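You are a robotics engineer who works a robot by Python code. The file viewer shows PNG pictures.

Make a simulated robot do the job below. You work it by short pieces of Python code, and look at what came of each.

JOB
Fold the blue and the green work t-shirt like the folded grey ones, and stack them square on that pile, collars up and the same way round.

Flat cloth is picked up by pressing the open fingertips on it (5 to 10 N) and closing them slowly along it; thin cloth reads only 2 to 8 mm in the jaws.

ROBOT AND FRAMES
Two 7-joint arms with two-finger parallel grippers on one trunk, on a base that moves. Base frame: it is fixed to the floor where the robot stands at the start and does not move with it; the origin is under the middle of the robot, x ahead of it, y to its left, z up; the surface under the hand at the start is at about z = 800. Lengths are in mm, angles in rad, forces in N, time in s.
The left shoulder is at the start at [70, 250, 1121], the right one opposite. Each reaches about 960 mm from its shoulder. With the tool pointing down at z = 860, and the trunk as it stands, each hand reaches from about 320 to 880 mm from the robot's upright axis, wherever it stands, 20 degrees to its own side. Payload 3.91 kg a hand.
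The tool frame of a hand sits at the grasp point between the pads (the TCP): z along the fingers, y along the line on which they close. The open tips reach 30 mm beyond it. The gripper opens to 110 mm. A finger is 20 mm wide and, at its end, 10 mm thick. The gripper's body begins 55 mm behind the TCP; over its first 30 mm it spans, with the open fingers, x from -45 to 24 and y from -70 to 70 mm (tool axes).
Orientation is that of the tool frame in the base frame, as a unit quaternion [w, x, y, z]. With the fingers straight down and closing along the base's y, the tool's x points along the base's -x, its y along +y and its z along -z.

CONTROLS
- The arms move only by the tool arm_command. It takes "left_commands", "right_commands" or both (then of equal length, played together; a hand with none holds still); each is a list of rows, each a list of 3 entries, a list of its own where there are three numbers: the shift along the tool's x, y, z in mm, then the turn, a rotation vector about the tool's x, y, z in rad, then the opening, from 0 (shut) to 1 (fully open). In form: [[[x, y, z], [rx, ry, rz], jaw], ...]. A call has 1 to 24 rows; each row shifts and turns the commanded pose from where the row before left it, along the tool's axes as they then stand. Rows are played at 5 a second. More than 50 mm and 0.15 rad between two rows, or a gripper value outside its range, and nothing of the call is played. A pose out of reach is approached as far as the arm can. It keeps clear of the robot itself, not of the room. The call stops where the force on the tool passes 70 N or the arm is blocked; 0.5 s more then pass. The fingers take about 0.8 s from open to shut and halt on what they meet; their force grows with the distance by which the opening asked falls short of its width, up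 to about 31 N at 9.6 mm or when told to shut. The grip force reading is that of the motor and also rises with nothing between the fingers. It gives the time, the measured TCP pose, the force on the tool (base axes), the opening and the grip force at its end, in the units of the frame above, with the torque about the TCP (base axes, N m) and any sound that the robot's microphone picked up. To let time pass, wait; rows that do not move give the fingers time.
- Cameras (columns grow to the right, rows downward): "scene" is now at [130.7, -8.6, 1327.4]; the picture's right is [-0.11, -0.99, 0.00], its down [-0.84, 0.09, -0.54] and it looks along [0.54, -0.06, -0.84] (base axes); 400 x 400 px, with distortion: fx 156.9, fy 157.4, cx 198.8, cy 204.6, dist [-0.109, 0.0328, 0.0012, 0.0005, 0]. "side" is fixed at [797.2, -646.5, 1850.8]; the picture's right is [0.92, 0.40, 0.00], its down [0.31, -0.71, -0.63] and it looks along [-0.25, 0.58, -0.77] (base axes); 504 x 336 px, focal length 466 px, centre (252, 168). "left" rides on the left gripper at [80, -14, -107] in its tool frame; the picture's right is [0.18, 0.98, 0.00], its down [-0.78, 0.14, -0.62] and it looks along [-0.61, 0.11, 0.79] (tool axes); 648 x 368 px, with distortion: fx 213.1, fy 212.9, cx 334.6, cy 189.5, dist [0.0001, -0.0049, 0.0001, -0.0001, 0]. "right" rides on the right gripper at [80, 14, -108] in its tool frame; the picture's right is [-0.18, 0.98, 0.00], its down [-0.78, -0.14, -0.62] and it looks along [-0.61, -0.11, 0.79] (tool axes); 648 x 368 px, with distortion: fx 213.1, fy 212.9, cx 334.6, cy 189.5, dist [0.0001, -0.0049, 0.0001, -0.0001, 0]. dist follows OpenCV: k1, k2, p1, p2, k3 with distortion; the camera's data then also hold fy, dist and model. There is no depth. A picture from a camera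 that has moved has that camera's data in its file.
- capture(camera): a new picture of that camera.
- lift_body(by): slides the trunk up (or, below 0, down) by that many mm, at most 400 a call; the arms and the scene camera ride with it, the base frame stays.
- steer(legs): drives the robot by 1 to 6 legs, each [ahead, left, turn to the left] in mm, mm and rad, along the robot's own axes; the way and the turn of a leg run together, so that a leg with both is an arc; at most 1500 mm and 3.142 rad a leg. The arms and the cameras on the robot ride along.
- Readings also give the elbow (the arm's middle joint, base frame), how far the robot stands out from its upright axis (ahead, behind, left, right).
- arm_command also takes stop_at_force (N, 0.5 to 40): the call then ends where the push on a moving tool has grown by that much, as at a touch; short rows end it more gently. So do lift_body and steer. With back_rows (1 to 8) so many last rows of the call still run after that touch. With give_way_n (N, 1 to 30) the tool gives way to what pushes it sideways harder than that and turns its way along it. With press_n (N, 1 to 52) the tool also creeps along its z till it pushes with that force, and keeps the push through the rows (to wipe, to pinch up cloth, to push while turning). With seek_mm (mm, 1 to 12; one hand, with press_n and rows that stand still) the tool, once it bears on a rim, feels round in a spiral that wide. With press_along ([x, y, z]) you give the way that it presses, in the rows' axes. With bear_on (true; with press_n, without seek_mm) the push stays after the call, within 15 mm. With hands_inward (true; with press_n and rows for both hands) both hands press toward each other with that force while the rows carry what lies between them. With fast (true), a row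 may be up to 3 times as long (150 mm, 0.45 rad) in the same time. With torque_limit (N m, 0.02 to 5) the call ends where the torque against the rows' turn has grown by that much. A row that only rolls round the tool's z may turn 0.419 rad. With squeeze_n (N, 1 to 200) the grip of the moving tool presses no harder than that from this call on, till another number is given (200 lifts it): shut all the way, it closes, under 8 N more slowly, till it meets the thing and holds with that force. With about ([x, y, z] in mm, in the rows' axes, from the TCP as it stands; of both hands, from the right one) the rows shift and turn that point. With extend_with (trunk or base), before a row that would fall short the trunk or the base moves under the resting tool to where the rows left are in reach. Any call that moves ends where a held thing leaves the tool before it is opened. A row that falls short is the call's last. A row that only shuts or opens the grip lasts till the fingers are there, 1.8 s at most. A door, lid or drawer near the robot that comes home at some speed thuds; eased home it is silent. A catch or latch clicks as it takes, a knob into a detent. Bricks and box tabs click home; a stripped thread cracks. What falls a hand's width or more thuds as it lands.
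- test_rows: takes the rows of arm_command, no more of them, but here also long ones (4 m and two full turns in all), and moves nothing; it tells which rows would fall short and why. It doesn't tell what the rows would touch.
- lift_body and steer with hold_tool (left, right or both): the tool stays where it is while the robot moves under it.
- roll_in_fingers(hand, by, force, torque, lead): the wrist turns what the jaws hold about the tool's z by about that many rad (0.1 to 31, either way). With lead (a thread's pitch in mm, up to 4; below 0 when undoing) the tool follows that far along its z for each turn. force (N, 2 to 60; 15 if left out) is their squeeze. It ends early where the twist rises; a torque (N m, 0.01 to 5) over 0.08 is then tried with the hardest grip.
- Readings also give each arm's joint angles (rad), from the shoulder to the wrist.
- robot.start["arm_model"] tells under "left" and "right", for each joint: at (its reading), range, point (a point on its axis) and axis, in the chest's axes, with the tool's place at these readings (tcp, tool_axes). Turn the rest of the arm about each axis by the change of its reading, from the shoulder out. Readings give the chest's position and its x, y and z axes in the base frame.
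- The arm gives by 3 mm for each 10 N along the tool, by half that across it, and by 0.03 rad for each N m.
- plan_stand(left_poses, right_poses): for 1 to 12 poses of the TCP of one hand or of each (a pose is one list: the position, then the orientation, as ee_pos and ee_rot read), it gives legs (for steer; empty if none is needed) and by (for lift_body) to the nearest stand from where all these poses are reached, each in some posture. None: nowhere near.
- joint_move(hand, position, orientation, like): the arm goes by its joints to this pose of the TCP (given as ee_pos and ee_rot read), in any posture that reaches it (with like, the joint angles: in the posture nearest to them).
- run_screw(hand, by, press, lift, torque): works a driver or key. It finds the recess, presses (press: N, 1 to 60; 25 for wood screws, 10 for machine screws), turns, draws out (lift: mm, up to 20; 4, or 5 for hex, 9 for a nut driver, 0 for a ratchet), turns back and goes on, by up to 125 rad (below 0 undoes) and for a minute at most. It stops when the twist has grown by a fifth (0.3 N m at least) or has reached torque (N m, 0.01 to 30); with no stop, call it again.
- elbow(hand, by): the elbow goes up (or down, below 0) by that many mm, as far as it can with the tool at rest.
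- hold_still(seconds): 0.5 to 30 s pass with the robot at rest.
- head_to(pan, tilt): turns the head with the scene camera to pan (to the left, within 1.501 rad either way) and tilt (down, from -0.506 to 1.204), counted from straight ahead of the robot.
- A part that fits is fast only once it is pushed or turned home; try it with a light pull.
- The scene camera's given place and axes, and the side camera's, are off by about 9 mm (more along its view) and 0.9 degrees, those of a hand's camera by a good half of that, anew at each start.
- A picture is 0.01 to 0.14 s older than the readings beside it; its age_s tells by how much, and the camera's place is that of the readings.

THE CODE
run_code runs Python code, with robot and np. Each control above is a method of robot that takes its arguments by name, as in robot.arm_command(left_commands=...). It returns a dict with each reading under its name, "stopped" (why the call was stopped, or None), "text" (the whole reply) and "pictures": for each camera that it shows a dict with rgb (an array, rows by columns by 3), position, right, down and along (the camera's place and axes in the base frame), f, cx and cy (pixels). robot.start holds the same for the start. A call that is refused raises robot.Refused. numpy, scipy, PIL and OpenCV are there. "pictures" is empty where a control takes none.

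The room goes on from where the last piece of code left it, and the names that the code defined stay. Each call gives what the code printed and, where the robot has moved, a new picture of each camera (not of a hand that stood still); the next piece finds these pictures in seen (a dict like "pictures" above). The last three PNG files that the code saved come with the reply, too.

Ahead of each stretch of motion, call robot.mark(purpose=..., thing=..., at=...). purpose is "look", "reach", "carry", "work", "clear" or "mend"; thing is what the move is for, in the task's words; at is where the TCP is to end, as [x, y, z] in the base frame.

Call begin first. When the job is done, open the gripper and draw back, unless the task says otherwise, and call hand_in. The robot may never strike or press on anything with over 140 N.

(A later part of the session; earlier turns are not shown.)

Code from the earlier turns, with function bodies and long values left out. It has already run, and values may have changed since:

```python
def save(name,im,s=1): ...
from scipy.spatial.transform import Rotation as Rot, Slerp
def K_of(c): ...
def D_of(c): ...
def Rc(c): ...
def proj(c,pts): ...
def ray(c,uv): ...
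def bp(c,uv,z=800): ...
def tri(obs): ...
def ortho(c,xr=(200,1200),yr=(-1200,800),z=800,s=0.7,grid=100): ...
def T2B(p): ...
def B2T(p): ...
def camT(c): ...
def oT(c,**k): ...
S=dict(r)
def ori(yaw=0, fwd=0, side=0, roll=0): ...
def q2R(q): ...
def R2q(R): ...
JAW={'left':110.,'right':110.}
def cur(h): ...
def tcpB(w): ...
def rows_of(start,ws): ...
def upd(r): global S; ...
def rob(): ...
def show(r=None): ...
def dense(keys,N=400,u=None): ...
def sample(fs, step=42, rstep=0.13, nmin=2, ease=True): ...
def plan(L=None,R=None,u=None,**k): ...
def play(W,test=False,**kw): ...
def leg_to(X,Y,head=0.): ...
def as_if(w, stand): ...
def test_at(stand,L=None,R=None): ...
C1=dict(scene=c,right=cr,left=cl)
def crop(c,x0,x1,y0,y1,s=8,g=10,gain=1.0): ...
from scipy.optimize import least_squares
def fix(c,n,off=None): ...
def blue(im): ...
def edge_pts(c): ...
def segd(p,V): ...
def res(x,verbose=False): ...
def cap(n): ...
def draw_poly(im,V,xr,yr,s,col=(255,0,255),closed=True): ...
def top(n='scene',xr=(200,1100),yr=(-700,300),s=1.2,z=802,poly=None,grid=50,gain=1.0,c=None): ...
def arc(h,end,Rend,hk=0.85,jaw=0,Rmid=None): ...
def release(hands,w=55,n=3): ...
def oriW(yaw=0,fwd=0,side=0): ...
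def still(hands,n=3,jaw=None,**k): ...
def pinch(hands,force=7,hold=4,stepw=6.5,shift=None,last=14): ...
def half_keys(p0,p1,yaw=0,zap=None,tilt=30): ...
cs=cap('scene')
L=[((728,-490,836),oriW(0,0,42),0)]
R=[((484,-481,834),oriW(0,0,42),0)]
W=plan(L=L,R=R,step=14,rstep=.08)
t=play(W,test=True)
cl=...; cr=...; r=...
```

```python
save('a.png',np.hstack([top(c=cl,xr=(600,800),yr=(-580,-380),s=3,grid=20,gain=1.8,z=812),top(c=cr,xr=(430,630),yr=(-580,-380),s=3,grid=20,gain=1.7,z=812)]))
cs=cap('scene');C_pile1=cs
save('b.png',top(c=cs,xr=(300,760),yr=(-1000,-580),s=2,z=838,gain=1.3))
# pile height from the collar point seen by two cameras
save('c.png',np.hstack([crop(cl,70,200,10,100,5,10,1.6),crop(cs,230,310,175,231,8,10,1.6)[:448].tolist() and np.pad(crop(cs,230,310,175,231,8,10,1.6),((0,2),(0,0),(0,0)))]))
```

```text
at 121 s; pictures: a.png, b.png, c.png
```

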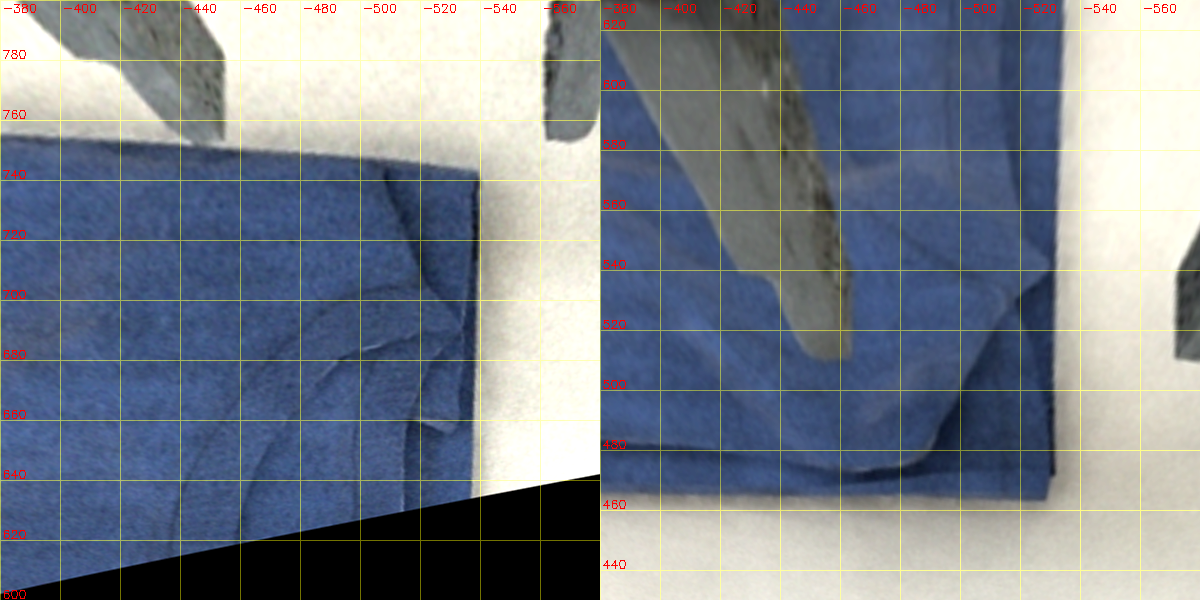

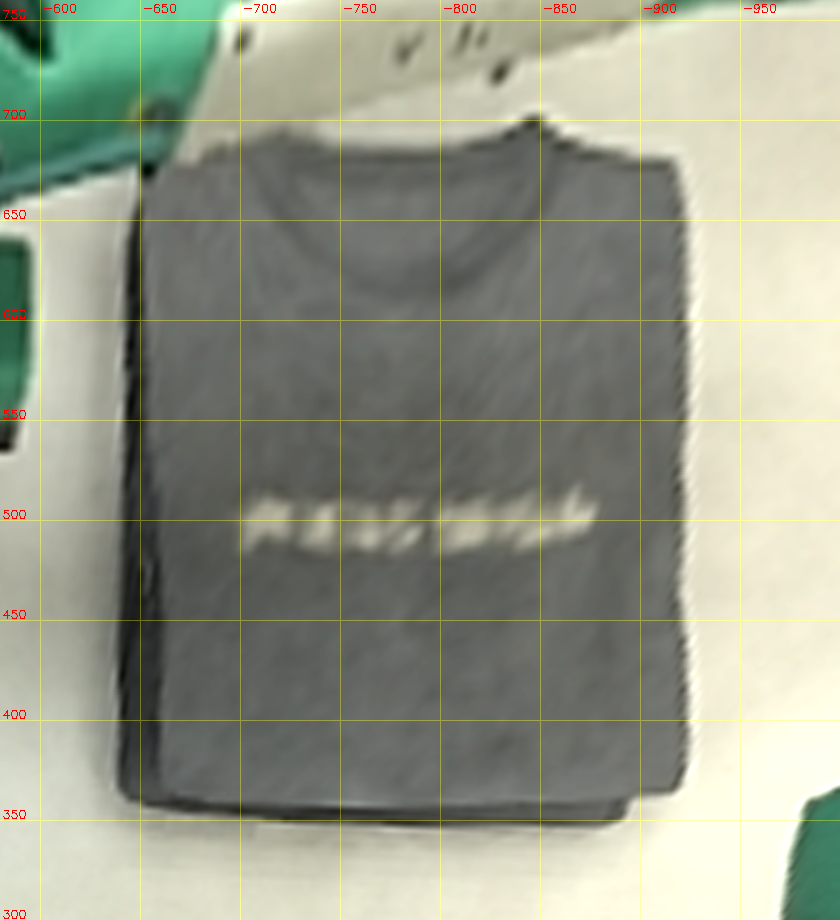

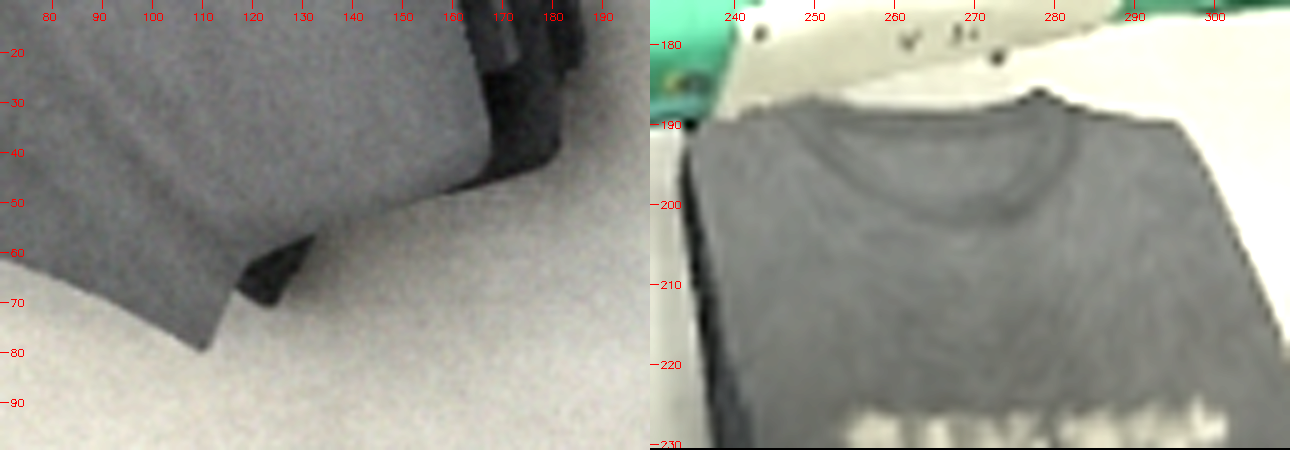

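```python
def pinch_w(ends,force=8,hold=5,n=8,last=14):
    # ends: hand -> (shift of the tip point, final orientation)
    kw={}
    for h,(sh,Re) in ends.items():
        p0,Ra,j0=cur(h);sl=Slerp([0,1],Rot.from_matrix([Ra,Re]))
        ws=[(p0,Ra,j0)]*hold+[(p0+np.array(sh,float)*s,sl(s).as_matrix(),j0+(last-j0)*s) for s in np.linspace(0,1,n+1)[1:]]
        ws+=[(ws[-1][0],Re,0)]*3
        rows=rows_of((p0,Ra,j0),ws)
        kw[h+'_commands']=[[[0. if abs(v)<1e-6 else v for v in a],[0. if abs(v)<1e-8 else v for v in b],j] for a,b,j in rows]
    r=upd(robot.arm_command(press_n=force,**kw))
    for h in ends: JAW[h]=0
    return r
robot.mark(purpose="reach",thing="folded blue t-shirt, collar end",at=tcpB(((716,-489,812),oriW(0,0,5),72)))
L=[((718,-493,850),oriW(0,0,4),72),((716,-489,818),oriW(0,0,5),72)];R=[((498,-487,850),oriW(0,0,4),72),((500,-483,815),oriW(0,0,5),72)]
W=plan(L=L,R=R,u=[0,.55,1],step=20)
t=play(W,test=True)
if 'short' not in t['text']:
    r=play(W);show(r)
    r=pinch_w({h:((0,28,-1),oriW(0,0,12)) for h in('left','right')});show(r)
    save('b.png',np.vstack([crop(cap('left'),200,520,40,220,4,0,2.0),crop(cap('right'),200,520,40,220,4,0,1.8)]))
```

```text
5 rows: every row is in reach
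left tip [ 715.9 -487.9  818.4] z-axis [ 0.    0.09 -1.  ] w 71.7 gf 0.0 F [0.5, -0.1, 0.3]
right tip [ 499.8 -482.4  814.2] z-axis [-0.    0.09 -1.  ] w 71.9 gf 0.3 F [0.4, 0.1, 0.4]
t 123.4 stopped None robot [ 1.19686e+02 -5.09252e+02  4.00000e-03] chest z 1121.2
left tip [ 715.7 -460.8  812.8] z-axis [ 0.    0.21 -0.98] w 10.9 gf 29.1 F [-0.8, -1.9, 6.7]
right tip [ 500.8 -453.9  807. ] z-axis [ 0.01  0.21 -0.98] w 10.4 gf 30.1 F [0.4, -0.9, 7.0]
t 127.1 stopped None robot [ 1.19686e+02 -5.09252e+02  4.00000e-03] chest z 1121.4
at 127 s; pictures: scene, right, left, side, b.png
```

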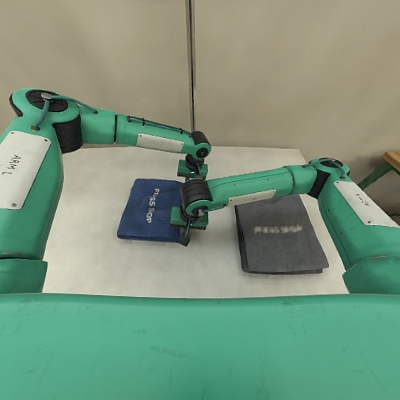

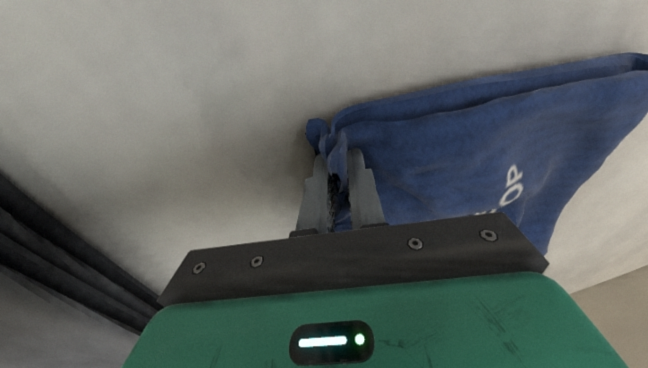

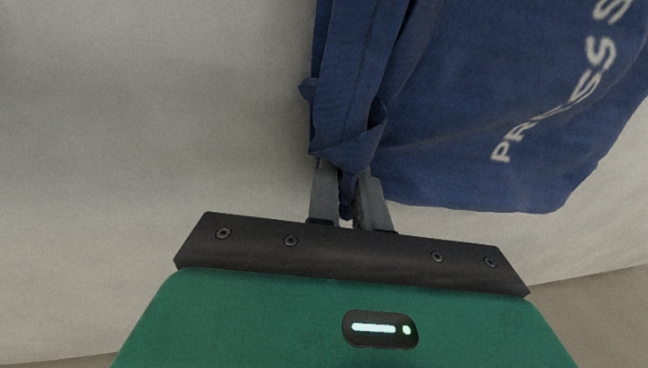

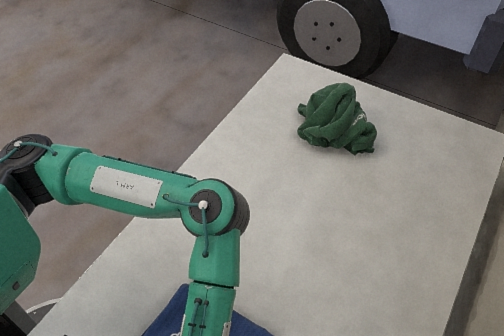

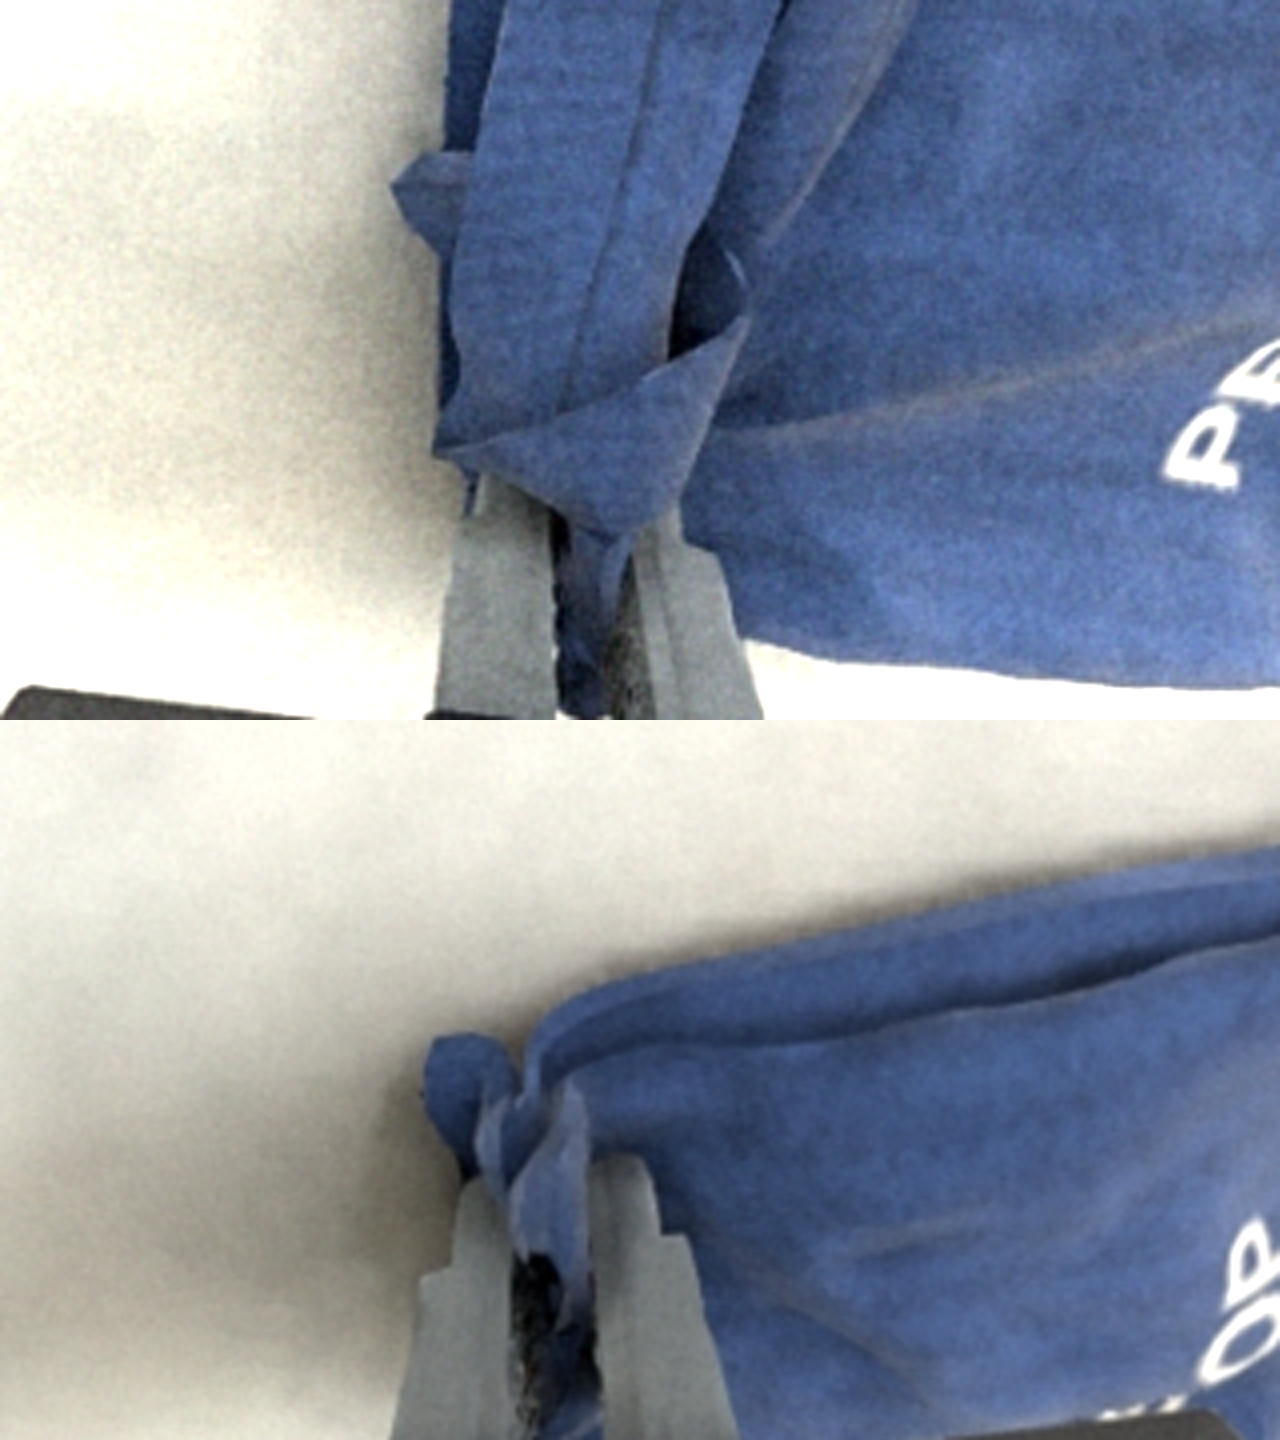

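```python
print('legs',B2T(bp(fix(C1['scene'],'scene'),(294,278),0)),B2T(bp(fix(C1['scene'],'scene'),(86,276),0)),B2T(bp(fix(C1['scene'],'scene'),(364,270),0)))
print(S['left_joint angles'],S['right_joint angles'])
AM=robot.start['arm_model']
def fk(h,q):
    m=AM[h];T=np.eye(4);pts=[]
    for i in range(7):
        a=np.array(m['axis'][i]);a=a/np.linalg.norm(a);p=np.array(m['point'][i])
        pts.append((T@np.r_[p,1])[:3])
        Ri=Rot.from_rotvec(a*(q[i]-m['at'][i])).as_matrix();Ti=np.eye(4);Ti[:3,:3]=Ri;Ti[:3,3]=p-Ri@p;T=T@Ti
    return (T@np.r_[m['tcp'],1])[:3],T[:3,:3]@np.array(m['tool_axes']).T,np.array(pts)
def ik(h,w,stand,cz=1121,q0=None,margin=.06):
    Q=Rot.from_euler('z',-stand[2]).as_matrix()
    p=Q@(np.asarray(w[0],float)-30*w[1][:,2]-[stand[0]+4,stand[1],cz]);R=Q@w[1]
    q0=np.array(S[h+'_joint angles'] if q0 is None else q0);rg=np.array(AM[h]['range'])
    lo,hi=rg[:,0]+margin,rg[:,1]-margin
    def f(q):
        a,b,_=fk(h,q);return np.r_[(a-p)/3,Rot.from_matrix(b.T@R).as_rotvec()*60,(q-q0)*.3]
    s=least_squares(f,np.clip(q0,lo+1e-3,hi-1e-3),bounds=(lo,hi));e=f(s.x)
    return s.x,round(float(np.linalg.norm(e[:3])*3),1),round(float(np.degrees(np.linalg.norm(e[3:6])/60)),1)
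for st in [(60,-787,0),(60,-787,.3),(90,-760,.25),(20,-850,.3)]:
  for yaw in (60,75,90):
    out=[]
    for h,Y in(('left',-677),('right',-892)):
        for X,z,f in((385,1120,0),(612,848,-12)):
            q,e,ea=ik(h,((X,Y,z),oriW(yaw,f),0),st);out.append((e,ea,round(q[6],2)))
    print(st,yaw,out)
```

```text
legs [  282.911075   -1040.03783895     0.        ] [298.99810712 668.94007675   0.        ] [  323.73459349 -1679.36686712     0.        ]
[1.752, 0.206, -2.065, 1.525, 1.714, -1.325, 1.244] [1.328, 0.312, -1.634, 2.114, -1.897, 1.37, -1.33]
(60, -787, 0) 60 [(0.0, 0.0, np.float64(2.46)), (0.0, 0.0, np.float64(2.08)), (0.0, 0.0, np.float64(-2.29)), (6.6, 4.6, np.float64(-2.94))]
(60, -787, 0) 75 [(0.0, 0.0, np.float64(2.67)), (0.0, 0.0, np.float64(2.33)), (0.0, 0.0, np.float64(-2.55)), (21.9, 16.1, np.float64(-2.94))]
(60, -787, 0) 90 [(0.0, 0.0, np.float64(2.85)), (0.0, 0.0, np.float64(2.57)), (0.0, 0.0, np.float64(-2.81)), (31.8, 26.9, np.float64(-2.94))]
(60, -787, 0.3) 60 [(0.0, 0.0, np.float64(2.29)), (0.0, 0.0, np.float64(1.92)), (0.0, 0.0, np.float64(-2.07)), (0.0, 0.0, np.float64(-2.93))]
(60, -787, 0.3) 75 [(0.0, 0.0, np.float64(2.5)), (0.0, 0.0, np.float64(2.17)), (0.0, 0.0, np.float64(-2.33)), (15.4, 10.7, np.float64(-2.94))]
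(60, -787, 0.3) 90 [(0.0, 0.0, np.float64(2.7)), (0.0, 0.0, np.float64(2.42)), (0.0, 0.0, np.float64(-2.59)), (27.4, 21.5, np.float64(-2.94))]
(90, -760, 0.25) 60 [(0.0, 0.0, np.float64(2.39)), (0.0, 0.0, np.float64(2.05)), (6.5, 1.4, np.float64(-2.05)), (0.0, 0.0, np.float64(-2.93))]
(90, -760, 0.25) 75 [(0.0, 0.0, np.float64(2.6)), (0.0, 0.0, np.float64(2.29)), (6.5, 1.4, np.float64(-2.31)), (15.1, 10.3, np.float64(-2.94))]
(90, -760, 0.25) 90 [(0.0, 0.0, np.float64(2.78)), (0.0, 0.0, np.float64(2.53)), (6.5, 1.4, np.float64(-2.57)), (26.6, 20.7, np.float64(-2.94))]
(20, -850, 0.3) 60 [(0.0, 0.0, np.float64(2.15)), (0.0, 0.0, np.float64(1.76)), (0.0, 0.0, np.float64(-2.12)), (0.0, 0.0, np.float64(-2.94))]
(20, -850, 0.3) 75 [(0.0, 0.0, np.float64(2.37)), (0.0, 0.0, np.float64(2.01)), (0.0, 0.0, np.float64(-2.38)), (15.6, 11.2, np.float64(-2.94))]
(20, -850, 0.3) 90 [(0.0, 0.0, np.float64(2.59)), (0.0, 0.0, np.float64(2.26)), (0.0, 0.0, np.float64(-2.64)), (28.4, 22.3, np.float64(-2.94))]
at 127 s; pictures: none, as the robot has not moved
```

```python
def as_if(w,stand):
    x,y,h=rob();Q=Rot.from_euler('z',h-stand[2]).as_matrix()
    dz=(stand[3]-S['chest position'][2]) if len(stand)>3 else 0
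    return (Q@(np.asarray(w[0],float)-[stand[0],stand[1],0])+[x,y,-dz],Q@w[1],w[2])
def lay_keys(X0,Xe,Yl,Yr,ze,yl=90,yr=90):
    out=[]
    for Y,yw in((Yl,yl),(Yr,yr)):
        out.append([((X0,Y,ze+290),oriW(yw,0),0),((X0+60,Y,ze+200),oriW(yw,0),0),((Xe-60,Y,ze+70),oriW(yw,-8),0),((Xe,Y,ze),oriW(yw,-12),0)])
    return out
for st in [(90,-720,0,1400),(120,-720,0,1480),(120,-700,.3,1400),(120,-700,.3,1480)]:
    q=None;out=[]
    for X,z,f in((385,1120,0),(500,980,-5),(612,848,-12)):
        q,e,ea=ik('right',((X,-892,z),oriW(90,f),0),st,cz=st[3],q0=q);out.append((e,ea))
    print(st,out,np.round(q,2))
    Lk,Rk=lay_keys(385,612,-677,-892,848)
    test_at(st,L=Lk,R=Rk)
```

```text
(90, -720, 0, 1400) [(27.9, 8.6), (7.3, 5.8), (20.5, 20.2)] [ 1.52  0.35 -2.51  1.68 -1.99  0.64 -2.94]
4 rows: left hand would fall short: row 1, 2, 3, 4 (row 1: the arm would meet the robot's body; short by 14.0 mm and 0.07 rad; another posture of the arm reaches the last pose; with extend_with the robot looks for a place from which the rows are in reach)
right hand would fall short: row 1, 2, 3, 4 (row 1: joint 4 at its end (1 is at the shoulder); short by 45.0 mm and 0.279 rad; another posture of the arm reaches the last pose; with extend_with the robot looks for a place from which the rows are in reach)
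(120, -720, 0, 1480) [(24.4, 7.5), (2.5, 2.1), (17.6, 17.9)] [ 1.34  0.33 -2.51  1.55 -2.07  0.59 -2.94]
4 rows: left hand would fall short: row 1, 2 (row 1: joint 6, 7 at its end (1 is at the shoulder); short by 55.0 mm and 0.262 rad; another posture of the arm reaches the last pose; with extend_with the robot looks for a place from which the rows are in reach)
right hand would fall short: row 1, 3, 4 (row 1: joint 4 at its end (1 is at the shoulder); short by 47.0 mm and 0.279 rad; another posture of the arm reaches the last pose; with extend_with the robot looks for a place from which the rows are in reach)
(120, -700, 0.3, 1400) [(74.9, 26.6), (4.1, 2.4), (14.8, 13.3)] [ 1.48  0.81 -2.51  1.89 -2.1   0.7  -2.94]
4 rows: left hand would fall short: row 1, 2, 3 (row 1: the arm would meet the other arm; short by 142.0 mm and 0.524 rad; another posture of the arm reaches the last pose; with extend_with the robot looks for a place from which the rows are in reach)
right hand would fall short: row 1, 2, 3, 4 (row 1: joint 4 at its end (1 is at the shoulder); short by 194.0 mm and 0.681 rad; another posture of the arm reaches the last pose; with extend_with the robot looks for a place from which the rows are in reach)
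(120, -700, 0.3, 1480) [(59.8, 18.2), (0.0, 0.0), (12.2, 12.3)] [ 1.31  0.71 -2.51  1.69 -2.13  0.56 -2.94]
4 rows: left hand would fall short: row 1, 2 (row 1: the arm would meet the other arm; short by 111.0 mm and 0.401 rad; the last pose is in reach with the trunk moved by -50.0 mm; with extend_with the robot looks for a place from which the rows are in reach)
right hand would fall short: row 1, 2, 3, 4 (row 1: joint 4 at its end (1 is at the shoulder); short by 177.0 mm and 0.628 rad; another posture of the arm reaches the last pose; with extend_with the robot looks for a place from which the rows are in reach)
at 127 s; pictures: scene, side
```

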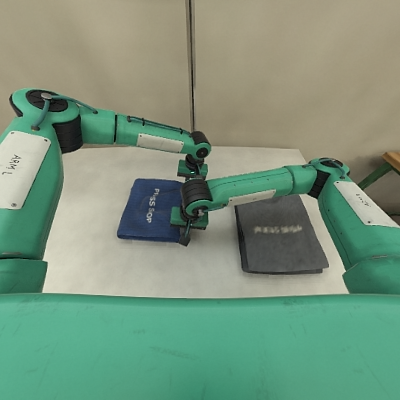

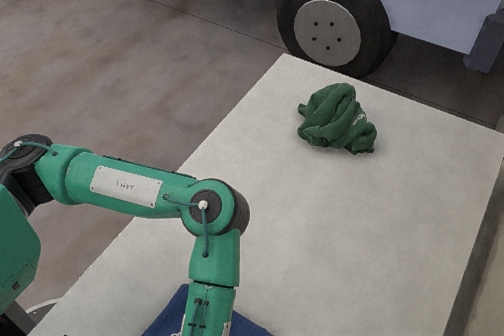

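```python
def lay_keys(Xn,Lg,Yl,Yr,ze,yl,yr):
    # Xn: near edge of the pile, Lg: length from the grip to the fold, ze: tip height at the end
    out=[]
    for Y,yw,dz in((Yl,yl,4),(Yr,yr,0)):
        ks=[(Xn-25,Lg+2,-15),(Xn+42,Lg-42,-14),(Xn+142,Lg-142,-12),(Xn+Lg-42,38,-8),(Xn+Lg,0,-4)]
        out.append([((X,Y,ze+dz+h),oriW(y,f),0) for (X,h,f),y in zip(ks,yw)])
    return out
for st in [(70,-787,0),(100,-750,0),(100,-740,.15),(70,-790,.2)]:
  for ye in (58,66):
    Lk,Rk=lay_keys(358,254,-677,-892,846,[85,86,88,90,90],[80,80,ye+8,ye+3,ye])
    print(st,ye,'leg gap',round(np.hypot(st[0]-283,st[1]+1040)-290));test_at(st,L=Lk,R=Rk)
```

```text
(70, -787, 0) 58 leg gap 41
5 rows: every row is in reach
(70, -787, 0) 66 leg gap 41
5 rows: right hand would fall short: row 4, 5 (row 4: joint 7 at its end (1 is at the shoulder); short by 19.0 mm and 0.017 rad; another posture of the arm reaches the last pose; with extend_with the robot looks for a place from which the rows are in reach)
(100, -750, 0) 58 leg gap 53
5 rows: every row is in reach
(100, -750, 0) 66 leg gap 53
5 rows: right hand would fall short: row 4, 5 (row 4: joint 7 at its end (1 is at the shoulder); short by 6.0 mm and 0.0 rad; another posture of the arm reaches the last pose; with extend_with the robot looks for a place from which the rows are in reach)
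(100, -740, 0.15) 58 leg gap 61
5 rows: every row is in reach
(100, -740, 0.15) 66 leg gap 61
5 rows: every row is in reach
(70, -790, 0.2) 58 leg gap 38
5 rows: every row is in reach
(70, -790, 0.2) 66 leg gap 38
5 rows: every row is in reach
at 127 s; pictures: scene, side
```

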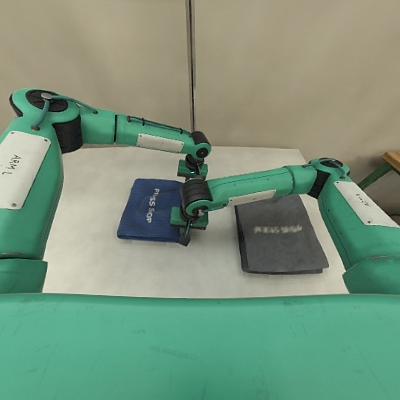

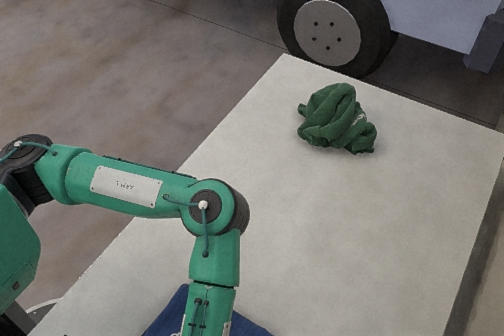

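```python
def pair(M,ang,sp,yl,yr,f,dz=4):
    # M: midpoint of the tips; ang: turn of the shirt (deg); the left hand lies along +X at ang 0
    u=np.array([np.cos(np.radians(ang)),np.sin(np.radians(ang)),0])*sp/2
    def o(y): return Rot.from_euler('z',ang,degrees=True).as_matrix()@oriW(y-ang,0,f)
    return (np.array(M,float)+u+(0,0,dz/2),o(yl),0),(np.array(M,float)-u-(0,0,dz/2),o(yr),0)
robot.mark(purpose="carry",thing="folded blue t-shirt, onto the pile",at=tcpB(((612,-677,850),oriW(90,-4),0)))
ks=[pair((606,-432,890),-1.8,215,0,0,12),pair((600,-385,985),-1.8,215,0,0,8),pair((585,-385,1060),2,215,4,4,5)]
W=plan(L=[k[0] for k in ks],R=[k[1] for k in ks],u=[0,.33,.72,1],step=28)
t=play(W,test=True)
if 'short' not in t['text']:
    r=play(W);show(r)
    save('a.png',crop(cap('scene'),100,260,130,270,6,0,1.7))
```

```text
11 rows: every row is in reach
left tip [ 692.4 -382.1 1058.9] z-axis [-0.    0.09 -1.  ] w 10.4 gf 28.4 F [0.0, 0.0, -0.4]
right tip [ 477.7 -387.8 1055. ] z-axis [-0.01  0.09 -1.  ] w 9.9 gf 28.7 F [0.5, -0.2, -0.5]
t 130.7 stopped None robot [ 1.19686e+02 -5.09252e+02  4.00000e-03] chest z 1120.5
at 131 s; pictures: scene, right, left, side, a.png
```

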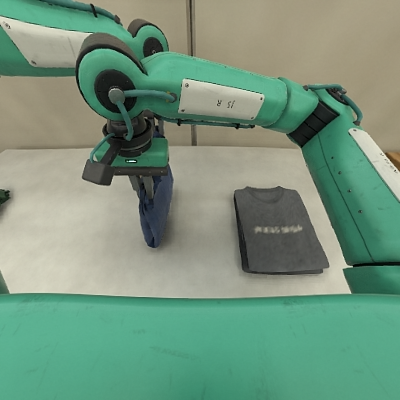

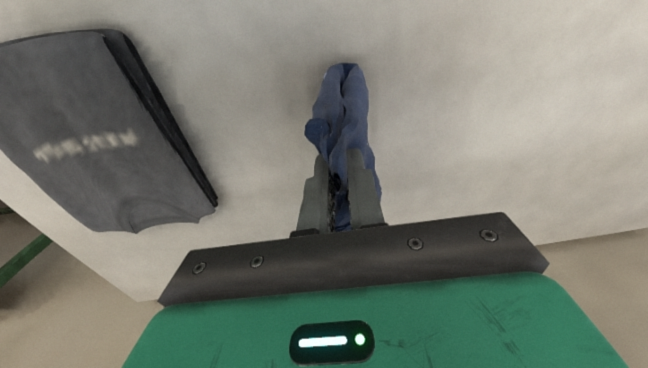

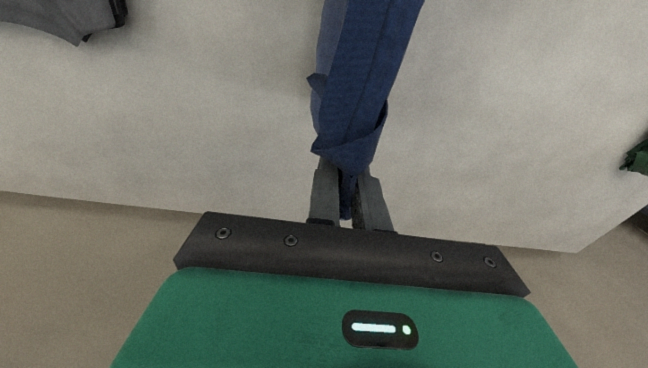

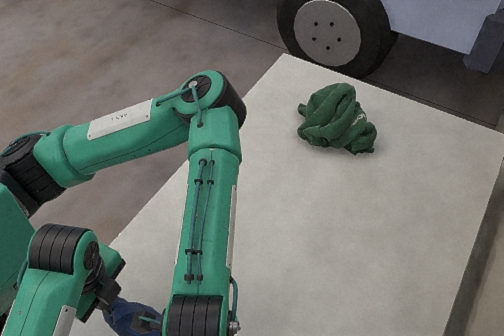

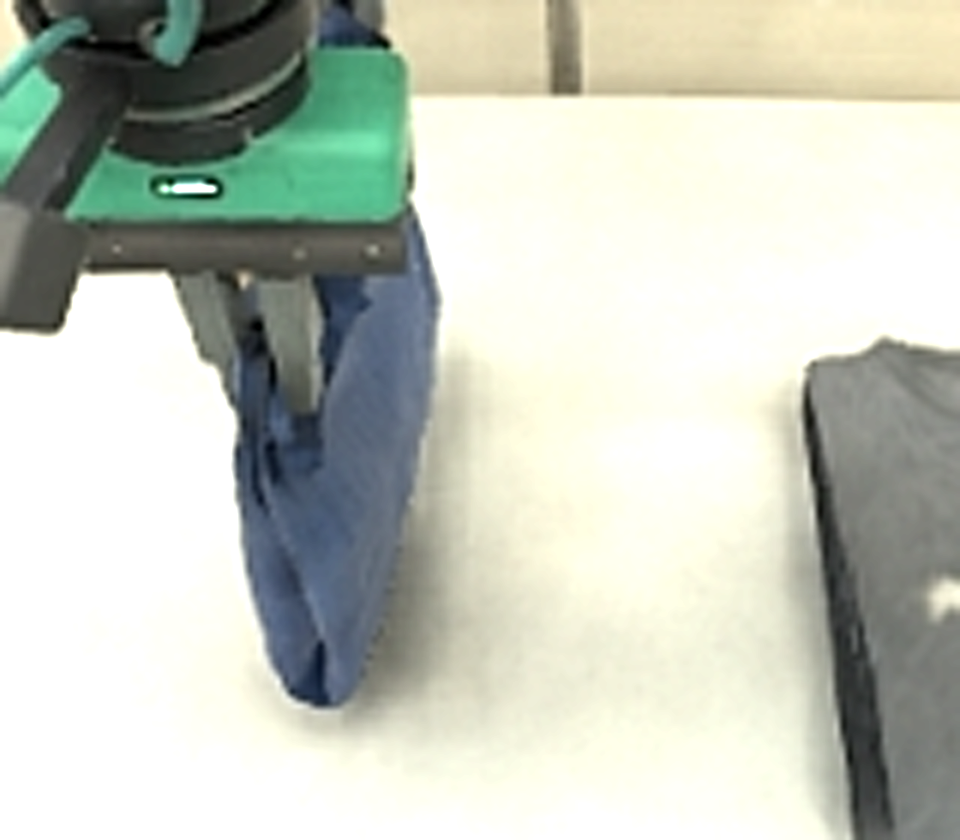

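```python
print('bottom',tri([(camT(cap('scene')),(153,247.5)),(camT(cap('right')),(345,63))]))
ST=np.array([100,-735,.17])
x,y,h=rob()
Q=Rot.from_euler('z',h-ST[2]).as_matrix()
Mrel=Q@(np.array([345,-784.5,0])-[ST[0],ST[1],0])+[x,y,1130]
ang=90-np.degrees(ST[2]-h);print(Mrel,ang)
ks=[pair((530,-440,1115),28,215,28,26,7),pair((440,-530,1130),58,215,56,52,12),pair(Mrel,ang,215,ang-4,ang-10,16)]
W=plan(L=[k[0] for k in ks],R=[k[1] for k in ks],u=[0,.33,.68,1],step=32,rstep=.11)
t=play(W,test=True)
if 'short' not in t['text']:
    r=play(W);show(r)
    if not r['stopped']:
        r=upd(robot.steer(legs=[leg_to(*ST)]));show(r)
```

```text
bottom (array([ 447.44069421, -346.35747842,  798.58242503]), [0.9, 0.9])
[ 353.13924018 -598.55508741 1130.        ] 80.48890060082833
14 rows: every row is in reach
left tip [ 371.4 -494.6 1131.5] z-axis [-0.27  0.05 -0.96] w 10.2 gf 27.2 F [0.1, -0.3, -0.6]
right tip [ 337.2 -704.3 1128.8] z-axis [-0.28  0.04 -0.96] w 9.9 gf 28.2 F [0.3, 0.2, -0.6]
t 135.1 stopped None robot [ 1.19686e+02 -5.09252e+02  4.00000e-03] chest z 1121.1
left tip [ 344.7 -677.6 1131.4] z-axis [-0.28  0.   -0.96] w 10.2 gf 27.3 F [0.4, -0.2, -0.5]
right tip [ 345.5 -889.8 1129.1] z-axis [-0.28 -0.   -0.96] w 9.7 gf 27.8 F [0.1, 0.0, -0.7]
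t 137.5 stopped None robot [ 9.74180e+01 -7.33392e+02  1.68000e-01] chest z 1121.2
at 138 s; pictures: scene, right, left, side
```

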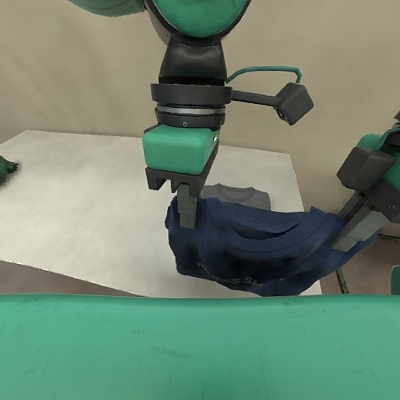

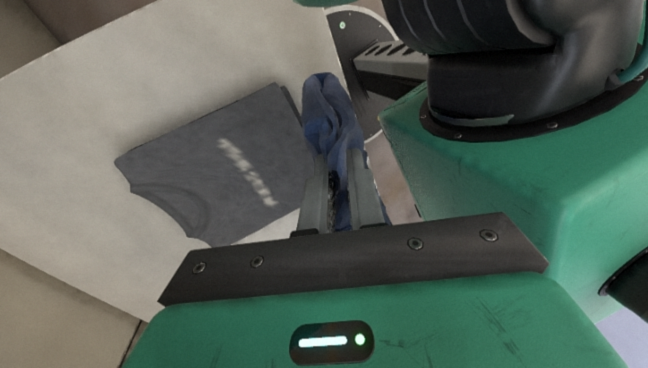

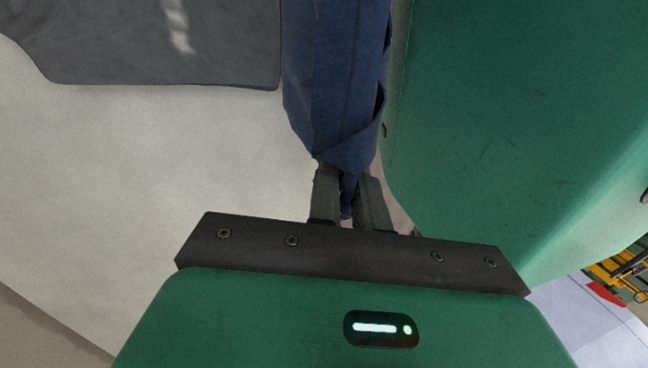

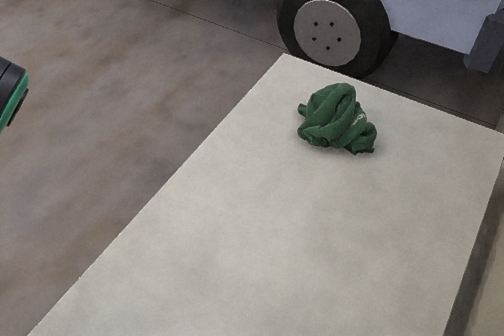

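```python
cl=cap('left');cr=cap('right');cs=cap('scene')
k2=dict(xr=(300,760),yr=(-1000,-580),s=1.5,z=833,grid=20,gain=1.4)
save('a.png',np.hstack([top(c=cl,**k2),top(c=cr,**k2)]))
Lk,Rk=lay_keys(358,254,-677,-892,846,[86,87,88,90,90],[80,80,76,71,68])
W=plan(L=Lk,R=Rk,step=24);t=play(W,test=True)
```

```text
19 rows: right hand would fall short: row 2, 16, 17, 18 (row 2: joint 4 at its end (1 is at the shoulder); short by 6.0 mm and 0.0 rad; another posture of the arm reaches the last pose; with extend_with the robot looks for a place from which the rows are in reach)
at 142 s; pictures: scene, side, a.png
```

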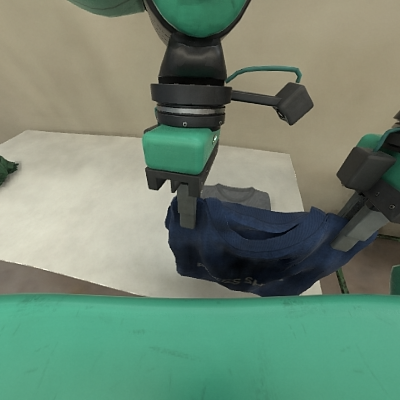

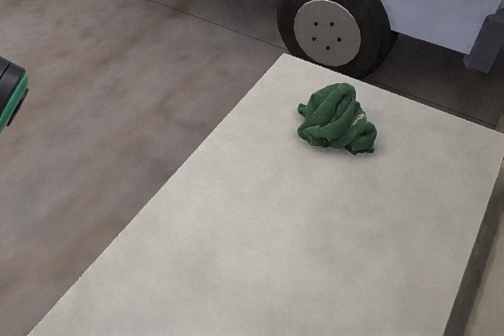

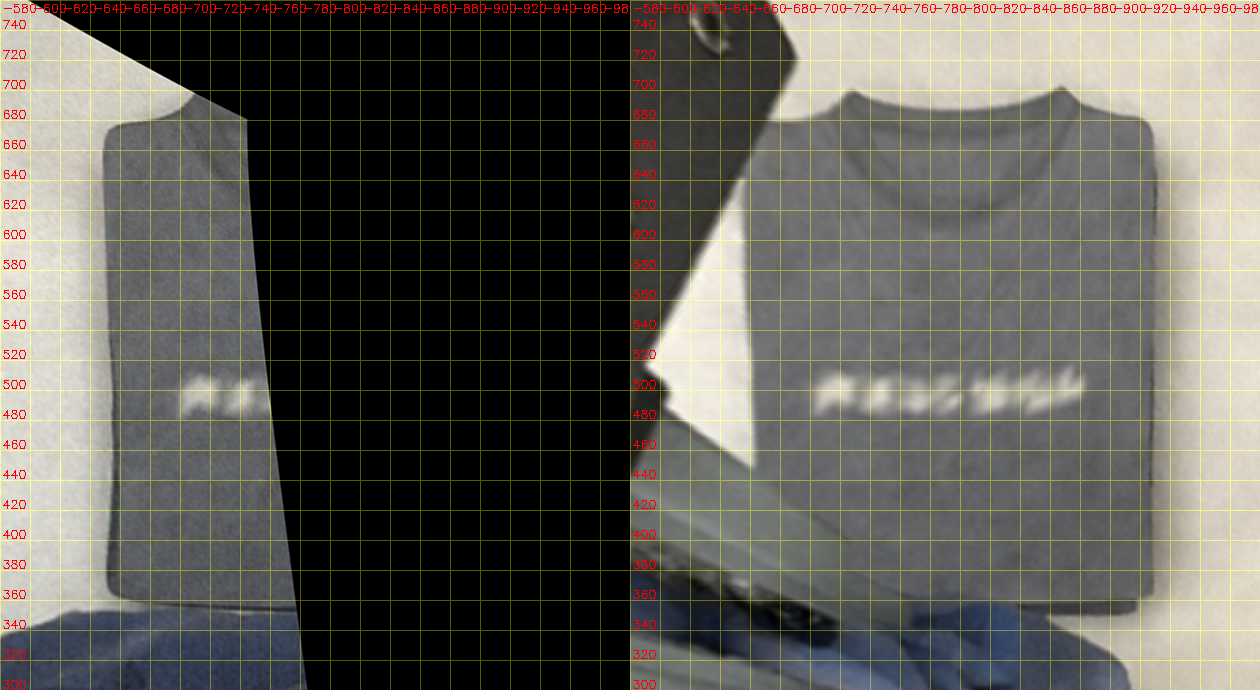

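```python
def lay_keys(Xn,Lg,Yl,Yr,ze,yl,yr):
    out=[]
    for Y,yw,dz in((Yl,yl,4),(Yr,yr,0)):
        ks=[(Xn-14,Lg,-18),(Xn+42,Lg-44,-16),(Xn+142,Lg-142,-12),(Xn+Lg-46,42,-7),(Xn+Lg-8,12,-4)]
        out.append([((X,Y,ze+dz+h),oriW(y,f),0) for (X,h,f),y in zip(ks,yw)])
    return out
Lk,Rk=lay_keys(356,254,-661,-876,845,[86,87,88,90,90],[80,80,75,69,67])
W=plan(L=Lk,R=Rk,step=22);t=play(W,test=True)
if 'short' not in t['text']:
    r=play(W);show(r)
    cl=cap('left');cr=cap('right');cs=cap('scene')
    k2=dict(xr=(300,760),yr=(-1000,-560),s=2,z=845,grid=20,gain=1.5)
    save('a.png',top(c=cs,**k2))
```

```text
19 rows: every row is in reach
left tip [ 601.2 -661.4  862.3] z-axis [-0.07  0.   -1.  ] w 10.4 gf 27.5 F [-1.6, 0.1, 3.0]
right tip [ 600.  -876.9  857.6] z-axis [-0.07  0.   -1.  ] w 9.9 gf 28.4 F [-1.4, 0.6, 2.1]
t 150.8 stopped None robot [ 9.74070e+01 -7.33293e+02  1.68000e-01] chest z 1122.0
at 151 s; pictures: scene, right, left, side, a.png
```

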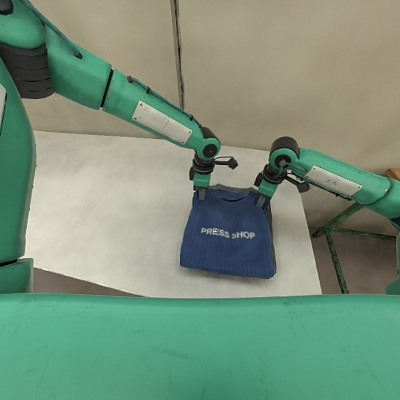

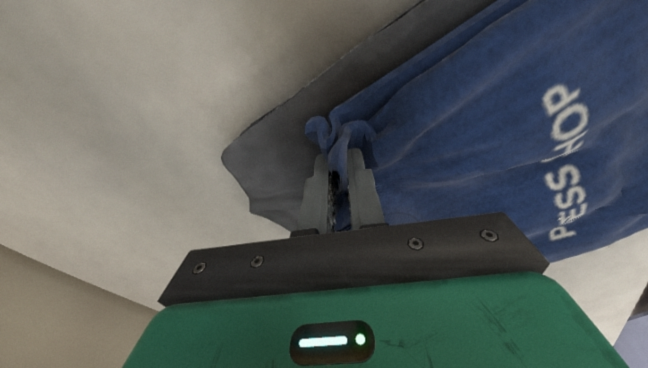

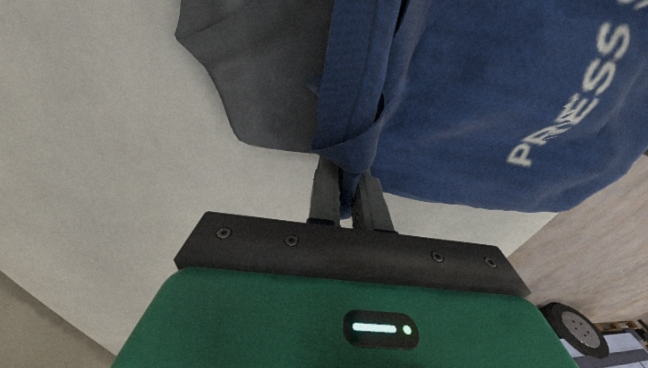

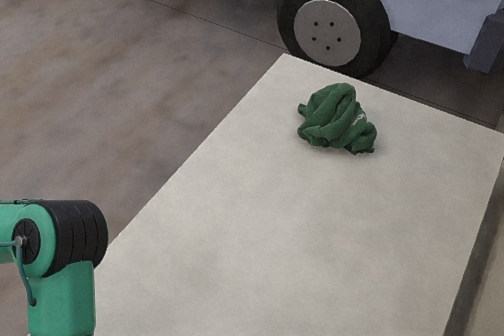

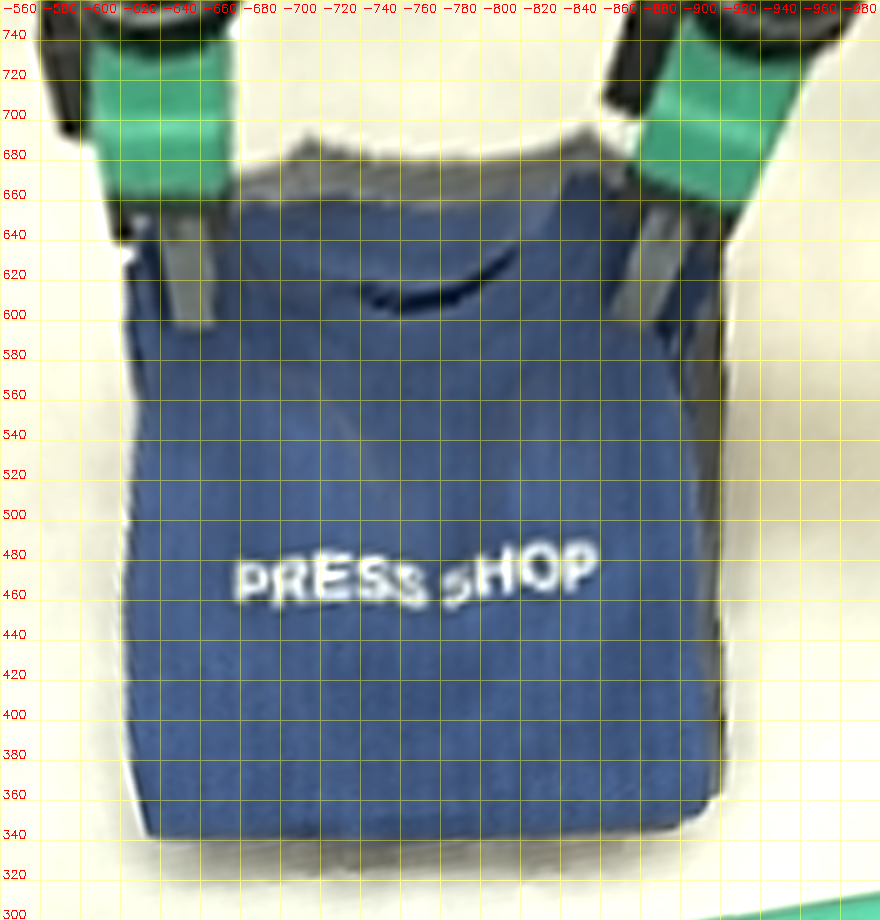

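```python
r=play(plan(L=[((608,-667,869),oriW(90,-3),0),((615,-670,869),oriW(90,0),0)],R=[((607,-883,865),oriW(67,-3),0),((614,-886,865),oriW(66,-1),0)],step=7));show(r)
robot.mark(purpose="clear",thing="blue t-shirt on the pile",at=tcpB(((640,-670,930),oriW(80),80)))
def opening(h,w=80,n=6,dirv=(1,0,0)):
    p,Ra,j=cur(h);yv=Ra[:,1]*np.sign(Ra[:,1]@np.array(dirv,float));yv=yv*[1,1,0]
    return [(p+yv*(a-10)/2,Ra,a) for a in np.linspace(20,w,n)]
W={h:opening(h) for h in('left','right')}
t=play(W,test=True)
r=play(W);show(r)
cl=cap('left');cr=cap('right');cs=cap('scene')
save('a.png',top(c=cs,**k2))
save('b.png',np.vstack([crop(cl,180,520,20,220,3,0,2.0),crop(cr,180,520,40,240,3,0,1.8)]))
```

```text
left tip [ 615.3 -668.3  867.8] z-axis [ 0.   -0.01 -1.  ] w 10.0 gf 26.5 F [0.1, -1.1, 0.7]
right tip [ 615.3 -886.   864.1] z-axis [-0.02  0.   -1.  ] w 9.7 gf 28.4 F [-0.2, 1.0, -0.2]
t 157.1 stopped None robot [ 9.75180e+01 -7.33381e+02  1.68000e-01] chest z 1121.6
6 rows: right hand would fall short: row 5, 6 (row 5: joint 7 at its end (1 is at the shoulder); short by 6.0 mm and 0.017 rad; another posture of the arm reaches the last pose; with extend_with the robot looks for a place from which the rows are in reach)
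left tip [ 644.6 -668.7  867.6] z-axis [ 0. -0. -1.] w 68.2 gf 0.1 F [0.5, -0.1, 0.4]
right tip [ 635.3 -897.4  864.3] z-axis [-0.01 -0.   -1.  ] w 67.7 gf 0.1 F [0.3, -0.1, -0.1]
t 159.3 stopped None robot [ 9.74180e+01 -7.33392e+02  1.68000e-01] chest z 1121.6
at 159 s; pictures: scene, right, left, side, a.png, b.png
```

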